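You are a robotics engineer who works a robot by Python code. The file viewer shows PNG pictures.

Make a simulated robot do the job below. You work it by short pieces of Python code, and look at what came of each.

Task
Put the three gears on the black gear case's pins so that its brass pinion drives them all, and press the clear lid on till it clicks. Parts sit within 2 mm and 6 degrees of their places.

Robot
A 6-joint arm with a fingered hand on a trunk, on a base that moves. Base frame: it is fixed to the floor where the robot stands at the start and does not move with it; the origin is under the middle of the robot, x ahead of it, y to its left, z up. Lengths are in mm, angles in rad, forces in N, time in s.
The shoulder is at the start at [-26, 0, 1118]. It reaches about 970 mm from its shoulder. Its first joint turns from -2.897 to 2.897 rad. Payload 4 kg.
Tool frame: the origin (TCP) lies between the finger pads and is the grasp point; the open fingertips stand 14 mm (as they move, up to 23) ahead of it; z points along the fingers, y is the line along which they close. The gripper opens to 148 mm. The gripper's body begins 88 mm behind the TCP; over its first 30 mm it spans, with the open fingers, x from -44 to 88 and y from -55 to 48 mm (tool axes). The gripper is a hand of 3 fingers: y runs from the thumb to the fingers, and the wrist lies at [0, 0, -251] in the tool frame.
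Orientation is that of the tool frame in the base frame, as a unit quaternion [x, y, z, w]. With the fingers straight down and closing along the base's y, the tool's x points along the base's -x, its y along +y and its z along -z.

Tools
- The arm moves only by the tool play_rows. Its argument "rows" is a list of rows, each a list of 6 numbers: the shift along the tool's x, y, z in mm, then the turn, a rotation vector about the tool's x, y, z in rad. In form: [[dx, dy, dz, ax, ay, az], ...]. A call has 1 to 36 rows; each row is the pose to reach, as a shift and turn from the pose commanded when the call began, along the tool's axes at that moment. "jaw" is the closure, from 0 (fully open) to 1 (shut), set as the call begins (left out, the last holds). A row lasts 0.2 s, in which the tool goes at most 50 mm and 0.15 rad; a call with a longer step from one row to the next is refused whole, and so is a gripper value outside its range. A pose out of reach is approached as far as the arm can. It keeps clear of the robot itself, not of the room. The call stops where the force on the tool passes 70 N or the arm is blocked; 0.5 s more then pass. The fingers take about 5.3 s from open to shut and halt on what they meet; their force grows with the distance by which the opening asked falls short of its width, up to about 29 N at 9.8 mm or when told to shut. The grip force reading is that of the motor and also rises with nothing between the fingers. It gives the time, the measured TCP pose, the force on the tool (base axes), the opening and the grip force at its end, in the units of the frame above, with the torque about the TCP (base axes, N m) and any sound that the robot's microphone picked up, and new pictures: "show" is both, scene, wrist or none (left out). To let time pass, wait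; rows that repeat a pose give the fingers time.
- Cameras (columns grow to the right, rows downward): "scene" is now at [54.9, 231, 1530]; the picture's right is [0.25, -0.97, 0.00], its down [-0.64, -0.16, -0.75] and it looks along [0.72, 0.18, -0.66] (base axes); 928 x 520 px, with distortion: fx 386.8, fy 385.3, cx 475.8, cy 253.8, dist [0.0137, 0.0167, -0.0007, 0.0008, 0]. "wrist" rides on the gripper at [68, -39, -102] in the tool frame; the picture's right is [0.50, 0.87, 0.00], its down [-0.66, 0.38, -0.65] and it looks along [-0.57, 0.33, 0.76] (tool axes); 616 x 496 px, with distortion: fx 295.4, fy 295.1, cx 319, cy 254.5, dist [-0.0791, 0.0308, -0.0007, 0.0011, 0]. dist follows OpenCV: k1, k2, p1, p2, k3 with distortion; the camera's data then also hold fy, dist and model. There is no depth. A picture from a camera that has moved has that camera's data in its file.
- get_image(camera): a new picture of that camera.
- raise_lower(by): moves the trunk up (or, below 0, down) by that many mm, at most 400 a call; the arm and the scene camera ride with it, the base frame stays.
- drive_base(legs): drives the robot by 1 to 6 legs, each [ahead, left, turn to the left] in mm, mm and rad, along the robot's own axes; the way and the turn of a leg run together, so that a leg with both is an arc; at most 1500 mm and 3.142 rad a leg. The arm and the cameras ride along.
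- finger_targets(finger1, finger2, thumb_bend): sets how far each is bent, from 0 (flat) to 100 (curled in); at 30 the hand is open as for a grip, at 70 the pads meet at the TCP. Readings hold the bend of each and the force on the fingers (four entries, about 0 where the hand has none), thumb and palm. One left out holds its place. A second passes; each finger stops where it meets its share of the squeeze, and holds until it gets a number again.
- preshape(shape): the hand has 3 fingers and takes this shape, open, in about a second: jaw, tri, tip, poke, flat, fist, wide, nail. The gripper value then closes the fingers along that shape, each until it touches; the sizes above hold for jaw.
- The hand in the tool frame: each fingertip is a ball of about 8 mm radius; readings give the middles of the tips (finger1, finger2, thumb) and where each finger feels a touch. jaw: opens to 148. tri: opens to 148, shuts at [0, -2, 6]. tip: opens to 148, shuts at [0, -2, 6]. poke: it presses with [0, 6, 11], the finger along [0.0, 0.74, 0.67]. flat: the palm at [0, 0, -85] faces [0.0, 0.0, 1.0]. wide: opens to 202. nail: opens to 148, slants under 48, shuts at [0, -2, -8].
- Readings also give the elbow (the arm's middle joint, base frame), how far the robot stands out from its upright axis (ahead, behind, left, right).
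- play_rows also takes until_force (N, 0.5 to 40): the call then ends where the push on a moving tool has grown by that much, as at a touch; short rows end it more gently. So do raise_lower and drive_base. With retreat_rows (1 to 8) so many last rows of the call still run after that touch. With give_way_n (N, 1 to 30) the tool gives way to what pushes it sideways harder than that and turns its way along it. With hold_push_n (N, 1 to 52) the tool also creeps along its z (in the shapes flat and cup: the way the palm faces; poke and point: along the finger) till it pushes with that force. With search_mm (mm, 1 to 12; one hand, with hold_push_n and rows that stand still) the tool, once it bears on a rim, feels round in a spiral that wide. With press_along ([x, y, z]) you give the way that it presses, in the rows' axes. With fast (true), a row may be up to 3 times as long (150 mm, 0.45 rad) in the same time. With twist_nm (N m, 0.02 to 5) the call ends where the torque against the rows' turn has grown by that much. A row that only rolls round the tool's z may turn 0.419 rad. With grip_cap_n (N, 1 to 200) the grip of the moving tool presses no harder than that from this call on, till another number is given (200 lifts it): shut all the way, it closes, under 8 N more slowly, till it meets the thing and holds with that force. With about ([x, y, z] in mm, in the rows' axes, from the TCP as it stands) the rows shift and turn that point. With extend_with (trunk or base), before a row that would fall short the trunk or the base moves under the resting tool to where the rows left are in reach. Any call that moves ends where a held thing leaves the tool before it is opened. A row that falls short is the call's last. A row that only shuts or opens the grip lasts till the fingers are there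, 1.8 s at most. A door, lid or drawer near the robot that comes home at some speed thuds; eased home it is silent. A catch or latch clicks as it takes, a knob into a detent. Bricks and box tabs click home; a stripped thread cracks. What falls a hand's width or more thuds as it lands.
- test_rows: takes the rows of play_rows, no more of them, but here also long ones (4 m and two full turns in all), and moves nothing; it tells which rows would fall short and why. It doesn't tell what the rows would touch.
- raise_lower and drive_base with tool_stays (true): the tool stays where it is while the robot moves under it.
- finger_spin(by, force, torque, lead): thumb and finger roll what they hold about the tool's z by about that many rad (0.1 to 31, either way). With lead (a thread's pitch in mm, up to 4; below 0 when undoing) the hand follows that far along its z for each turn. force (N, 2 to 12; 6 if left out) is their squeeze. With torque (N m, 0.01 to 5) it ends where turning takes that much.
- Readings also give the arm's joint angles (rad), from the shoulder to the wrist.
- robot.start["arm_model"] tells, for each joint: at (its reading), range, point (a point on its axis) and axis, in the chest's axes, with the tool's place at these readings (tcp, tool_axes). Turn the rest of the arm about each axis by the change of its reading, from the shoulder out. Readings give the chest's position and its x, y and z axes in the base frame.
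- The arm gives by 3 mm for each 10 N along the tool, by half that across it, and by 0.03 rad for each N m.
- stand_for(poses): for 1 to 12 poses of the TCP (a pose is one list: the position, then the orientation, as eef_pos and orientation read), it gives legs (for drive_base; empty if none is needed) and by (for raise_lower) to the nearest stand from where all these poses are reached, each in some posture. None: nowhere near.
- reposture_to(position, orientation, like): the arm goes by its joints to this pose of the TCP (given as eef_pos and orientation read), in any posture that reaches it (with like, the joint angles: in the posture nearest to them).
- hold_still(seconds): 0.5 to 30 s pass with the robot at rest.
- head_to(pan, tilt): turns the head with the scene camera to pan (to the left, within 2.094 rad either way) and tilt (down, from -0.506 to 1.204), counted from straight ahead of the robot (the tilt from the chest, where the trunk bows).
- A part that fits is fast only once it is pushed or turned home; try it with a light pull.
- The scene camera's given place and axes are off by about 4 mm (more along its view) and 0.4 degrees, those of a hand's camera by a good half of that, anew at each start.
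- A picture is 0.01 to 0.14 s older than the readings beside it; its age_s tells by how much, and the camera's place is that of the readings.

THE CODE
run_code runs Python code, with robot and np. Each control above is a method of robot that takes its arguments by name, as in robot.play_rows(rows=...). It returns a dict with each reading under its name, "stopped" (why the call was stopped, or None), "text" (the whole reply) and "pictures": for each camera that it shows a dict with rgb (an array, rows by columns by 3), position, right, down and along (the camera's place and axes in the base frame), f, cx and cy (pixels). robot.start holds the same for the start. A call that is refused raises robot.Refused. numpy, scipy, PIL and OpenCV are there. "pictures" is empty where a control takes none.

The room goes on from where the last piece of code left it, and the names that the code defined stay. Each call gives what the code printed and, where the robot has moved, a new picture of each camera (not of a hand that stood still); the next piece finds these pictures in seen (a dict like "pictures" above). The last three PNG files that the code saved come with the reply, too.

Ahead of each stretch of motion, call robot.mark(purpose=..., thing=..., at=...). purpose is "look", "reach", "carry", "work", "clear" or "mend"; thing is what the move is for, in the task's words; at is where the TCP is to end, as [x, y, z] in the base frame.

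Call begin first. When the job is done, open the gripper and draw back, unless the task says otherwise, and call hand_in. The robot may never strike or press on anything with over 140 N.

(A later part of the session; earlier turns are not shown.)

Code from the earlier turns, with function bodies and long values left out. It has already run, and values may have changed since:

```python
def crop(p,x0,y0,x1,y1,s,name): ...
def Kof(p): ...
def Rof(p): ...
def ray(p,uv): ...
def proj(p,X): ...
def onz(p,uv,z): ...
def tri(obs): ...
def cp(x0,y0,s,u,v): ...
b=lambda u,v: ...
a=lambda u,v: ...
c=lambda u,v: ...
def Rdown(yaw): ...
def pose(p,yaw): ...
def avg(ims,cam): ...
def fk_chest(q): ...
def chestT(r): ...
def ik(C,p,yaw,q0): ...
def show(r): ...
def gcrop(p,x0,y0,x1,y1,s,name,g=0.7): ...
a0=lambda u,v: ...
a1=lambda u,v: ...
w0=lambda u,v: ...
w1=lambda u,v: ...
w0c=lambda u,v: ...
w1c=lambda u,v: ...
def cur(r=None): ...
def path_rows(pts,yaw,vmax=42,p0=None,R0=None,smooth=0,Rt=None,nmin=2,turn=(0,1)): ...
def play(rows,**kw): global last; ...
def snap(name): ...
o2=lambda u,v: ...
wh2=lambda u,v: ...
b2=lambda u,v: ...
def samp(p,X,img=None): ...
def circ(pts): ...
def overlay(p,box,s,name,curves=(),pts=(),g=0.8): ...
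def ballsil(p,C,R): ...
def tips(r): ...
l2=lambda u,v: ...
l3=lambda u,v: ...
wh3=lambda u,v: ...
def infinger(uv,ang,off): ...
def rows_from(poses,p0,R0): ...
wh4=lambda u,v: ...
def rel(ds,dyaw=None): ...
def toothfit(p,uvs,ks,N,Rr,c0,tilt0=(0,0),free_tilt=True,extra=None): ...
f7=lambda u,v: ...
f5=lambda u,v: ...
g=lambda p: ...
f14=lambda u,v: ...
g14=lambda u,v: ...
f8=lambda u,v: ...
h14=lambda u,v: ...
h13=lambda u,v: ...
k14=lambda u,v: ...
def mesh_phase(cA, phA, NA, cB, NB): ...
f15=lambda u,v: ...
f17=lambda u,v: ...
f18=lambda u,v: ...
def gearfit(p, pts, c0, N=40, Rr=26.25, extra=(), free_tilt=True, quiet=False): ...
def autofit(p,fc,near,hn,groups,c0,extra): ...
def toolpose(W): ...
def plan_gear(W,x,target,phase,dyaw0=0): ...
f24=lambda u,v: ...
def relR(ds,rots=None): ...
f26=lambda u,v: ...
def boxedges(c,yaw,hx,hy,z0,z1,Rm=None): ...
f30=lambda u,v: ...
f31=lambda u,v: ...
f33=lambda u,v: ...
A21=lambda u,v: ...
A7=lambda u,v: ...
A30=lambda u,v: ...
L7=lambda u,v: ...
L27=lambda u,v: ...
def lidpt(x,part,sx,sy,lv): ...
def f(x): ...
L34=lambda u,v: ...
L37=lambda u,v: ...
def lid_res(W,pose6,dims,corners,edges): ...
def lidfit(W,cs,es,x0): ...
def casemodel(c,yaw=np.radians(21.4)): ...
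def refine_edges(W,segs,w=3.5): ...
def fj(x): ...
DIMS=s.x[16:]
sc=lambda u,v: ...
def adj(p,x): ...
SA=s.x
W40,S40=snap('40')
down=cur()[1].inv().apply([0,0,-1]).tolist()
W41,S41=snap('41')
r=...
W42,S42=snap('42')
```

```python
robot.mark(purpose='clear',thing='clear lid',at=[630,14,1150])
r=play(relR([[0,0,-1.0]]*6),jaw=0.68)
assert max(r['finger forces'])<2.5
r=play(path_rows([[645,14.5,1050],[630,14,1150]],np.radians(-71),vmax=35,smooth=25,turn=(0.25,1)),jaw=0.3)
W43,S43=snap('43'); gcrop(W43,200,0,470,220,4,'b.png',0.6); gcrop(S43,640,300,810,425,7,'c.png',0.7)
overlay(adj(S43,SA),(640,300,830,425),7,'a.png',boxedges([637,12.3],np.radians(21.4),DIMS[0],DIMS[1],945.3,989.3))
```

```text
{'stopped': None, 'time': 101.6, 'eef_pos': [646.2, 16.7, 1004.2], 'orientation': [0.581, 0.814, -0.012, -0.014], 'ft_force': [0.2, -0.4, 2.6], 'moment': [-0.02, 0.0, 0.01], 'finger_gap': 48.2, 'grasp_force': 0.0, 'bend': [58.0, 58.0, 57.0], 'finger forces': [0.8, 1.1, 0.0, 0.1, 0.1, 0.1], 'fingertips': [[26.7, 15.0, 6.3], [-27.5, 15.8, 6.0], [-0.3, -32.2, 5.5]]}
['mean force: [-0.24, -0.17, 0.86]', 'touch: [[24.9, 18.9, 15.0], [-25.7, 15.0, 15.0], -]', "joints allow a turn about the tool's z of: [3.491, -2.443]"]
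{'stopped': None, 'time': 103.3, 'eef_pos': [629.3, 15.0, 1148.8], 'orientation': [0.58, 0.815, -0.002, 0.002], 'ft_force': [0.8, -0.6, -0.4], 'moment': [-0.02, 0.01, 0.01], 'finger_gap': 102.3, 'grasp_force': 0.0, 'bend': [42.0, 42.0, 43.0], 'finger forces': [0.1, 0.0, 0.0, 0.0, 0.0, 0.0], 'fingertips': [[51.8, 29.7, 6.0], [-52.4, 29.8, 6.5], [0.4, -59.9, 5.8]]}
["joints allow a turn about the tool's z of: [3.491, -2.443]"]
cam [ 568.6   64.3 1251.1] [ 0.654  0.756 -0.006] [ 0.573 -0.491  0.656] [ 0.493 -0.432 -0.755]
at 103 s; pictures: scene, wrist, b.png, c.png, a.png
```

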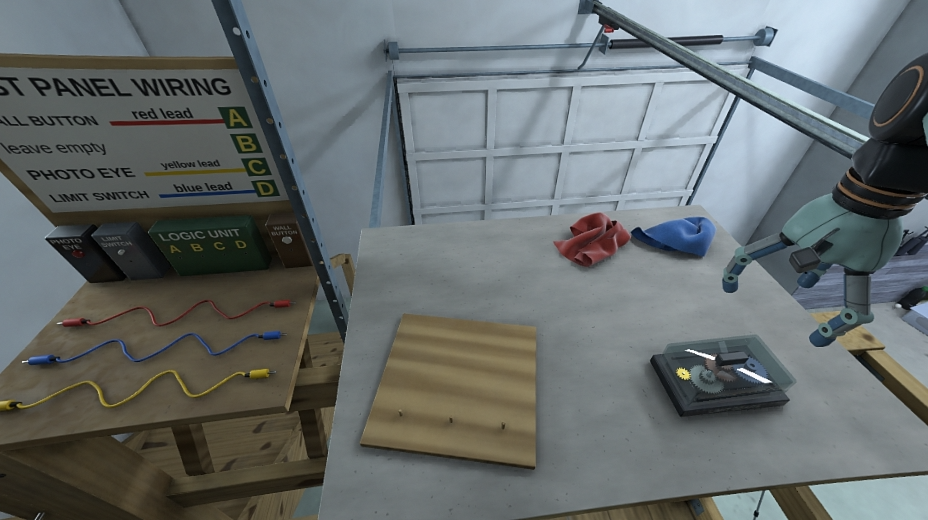

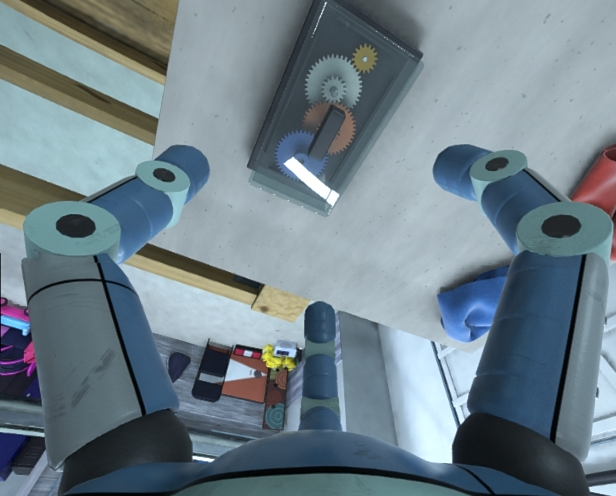

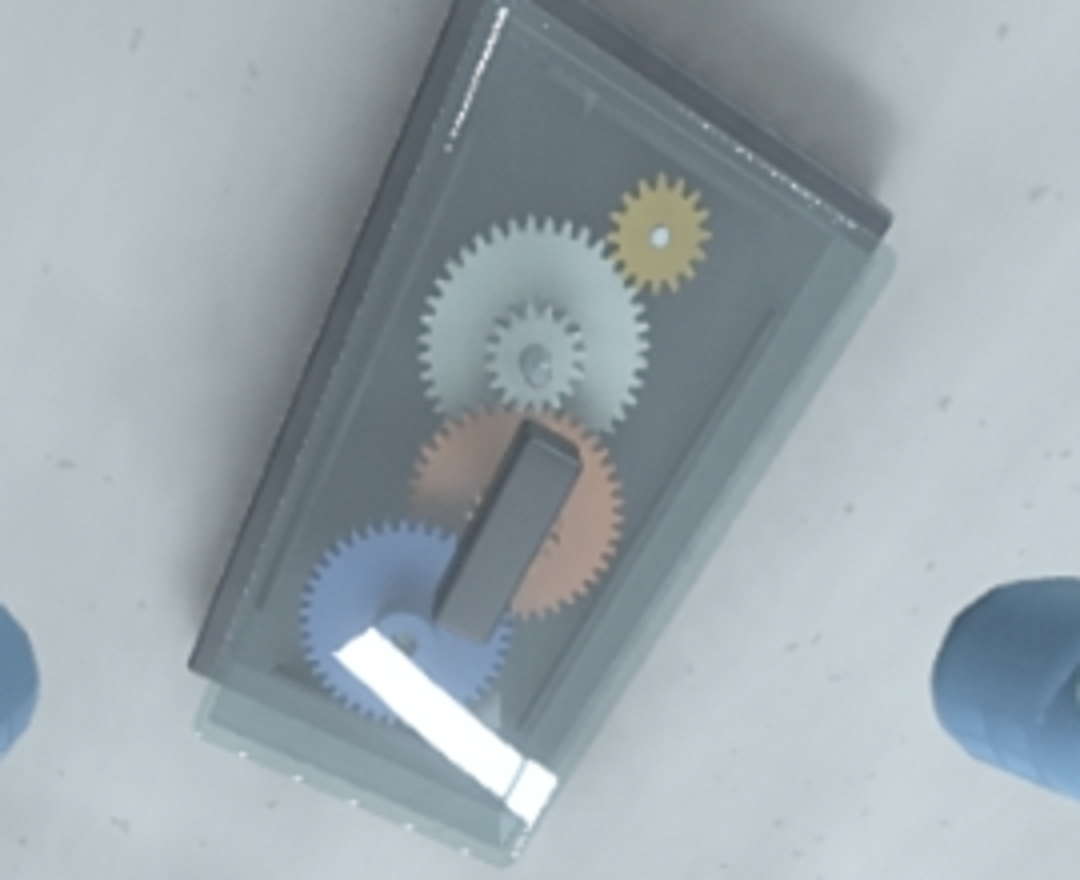

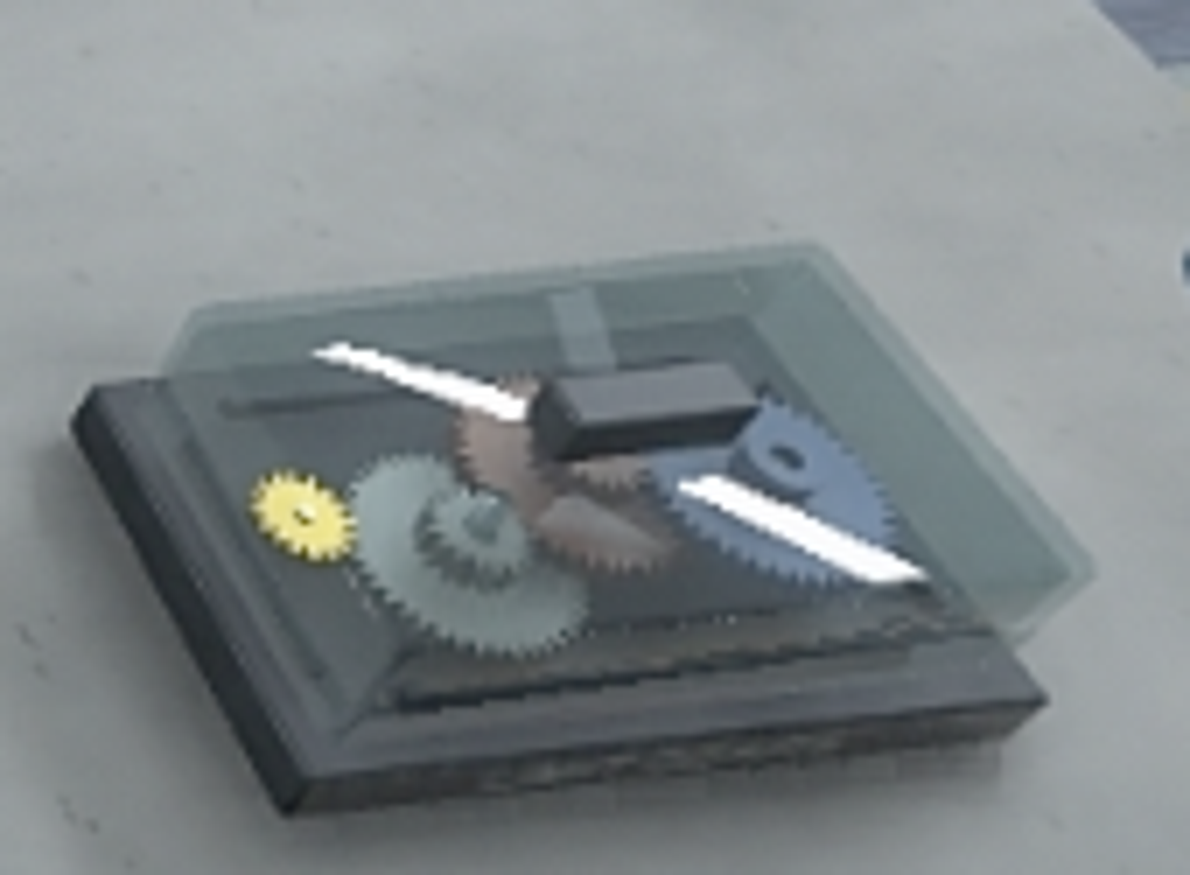

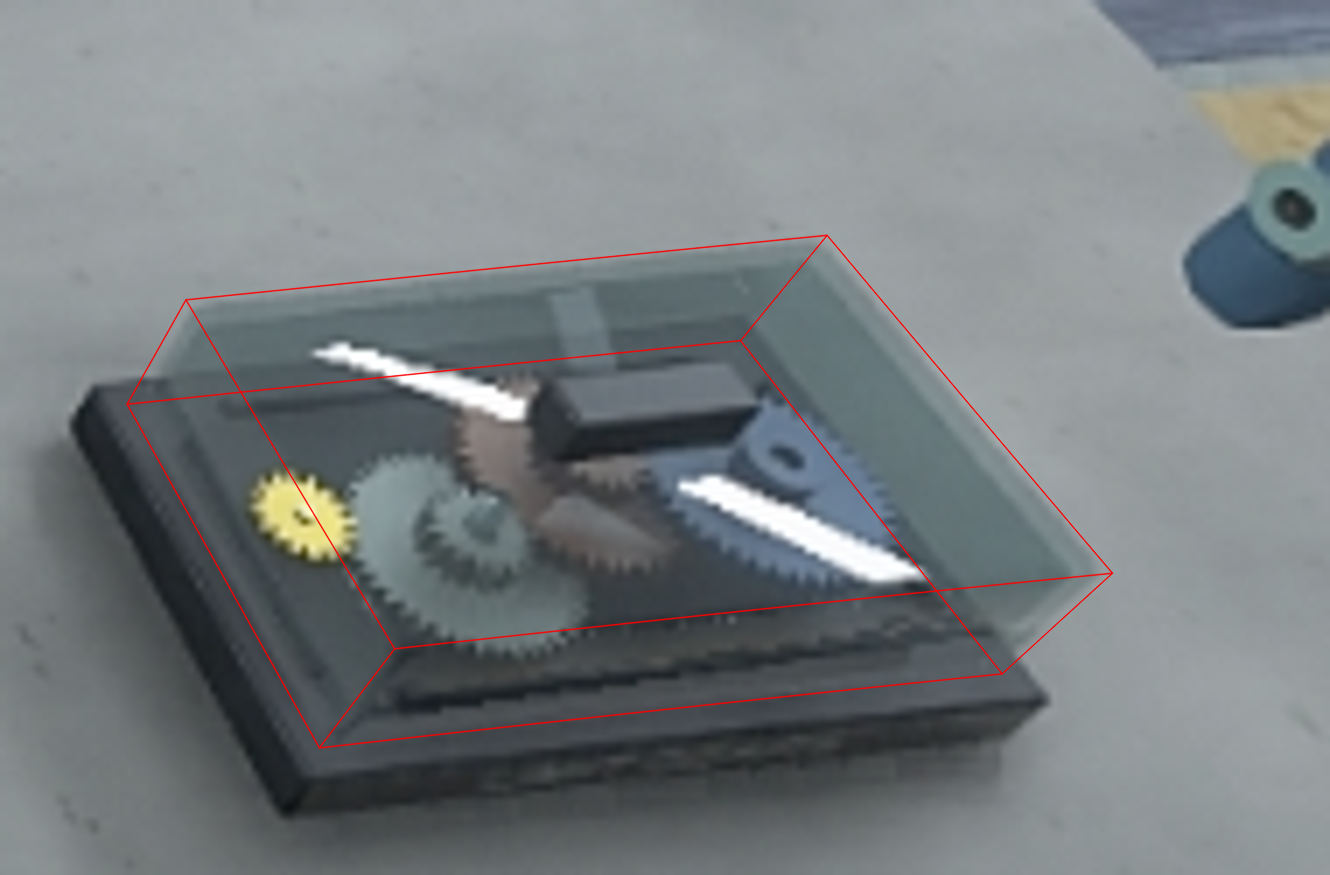

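Request:
hand_in()

```text
Handed in.
```

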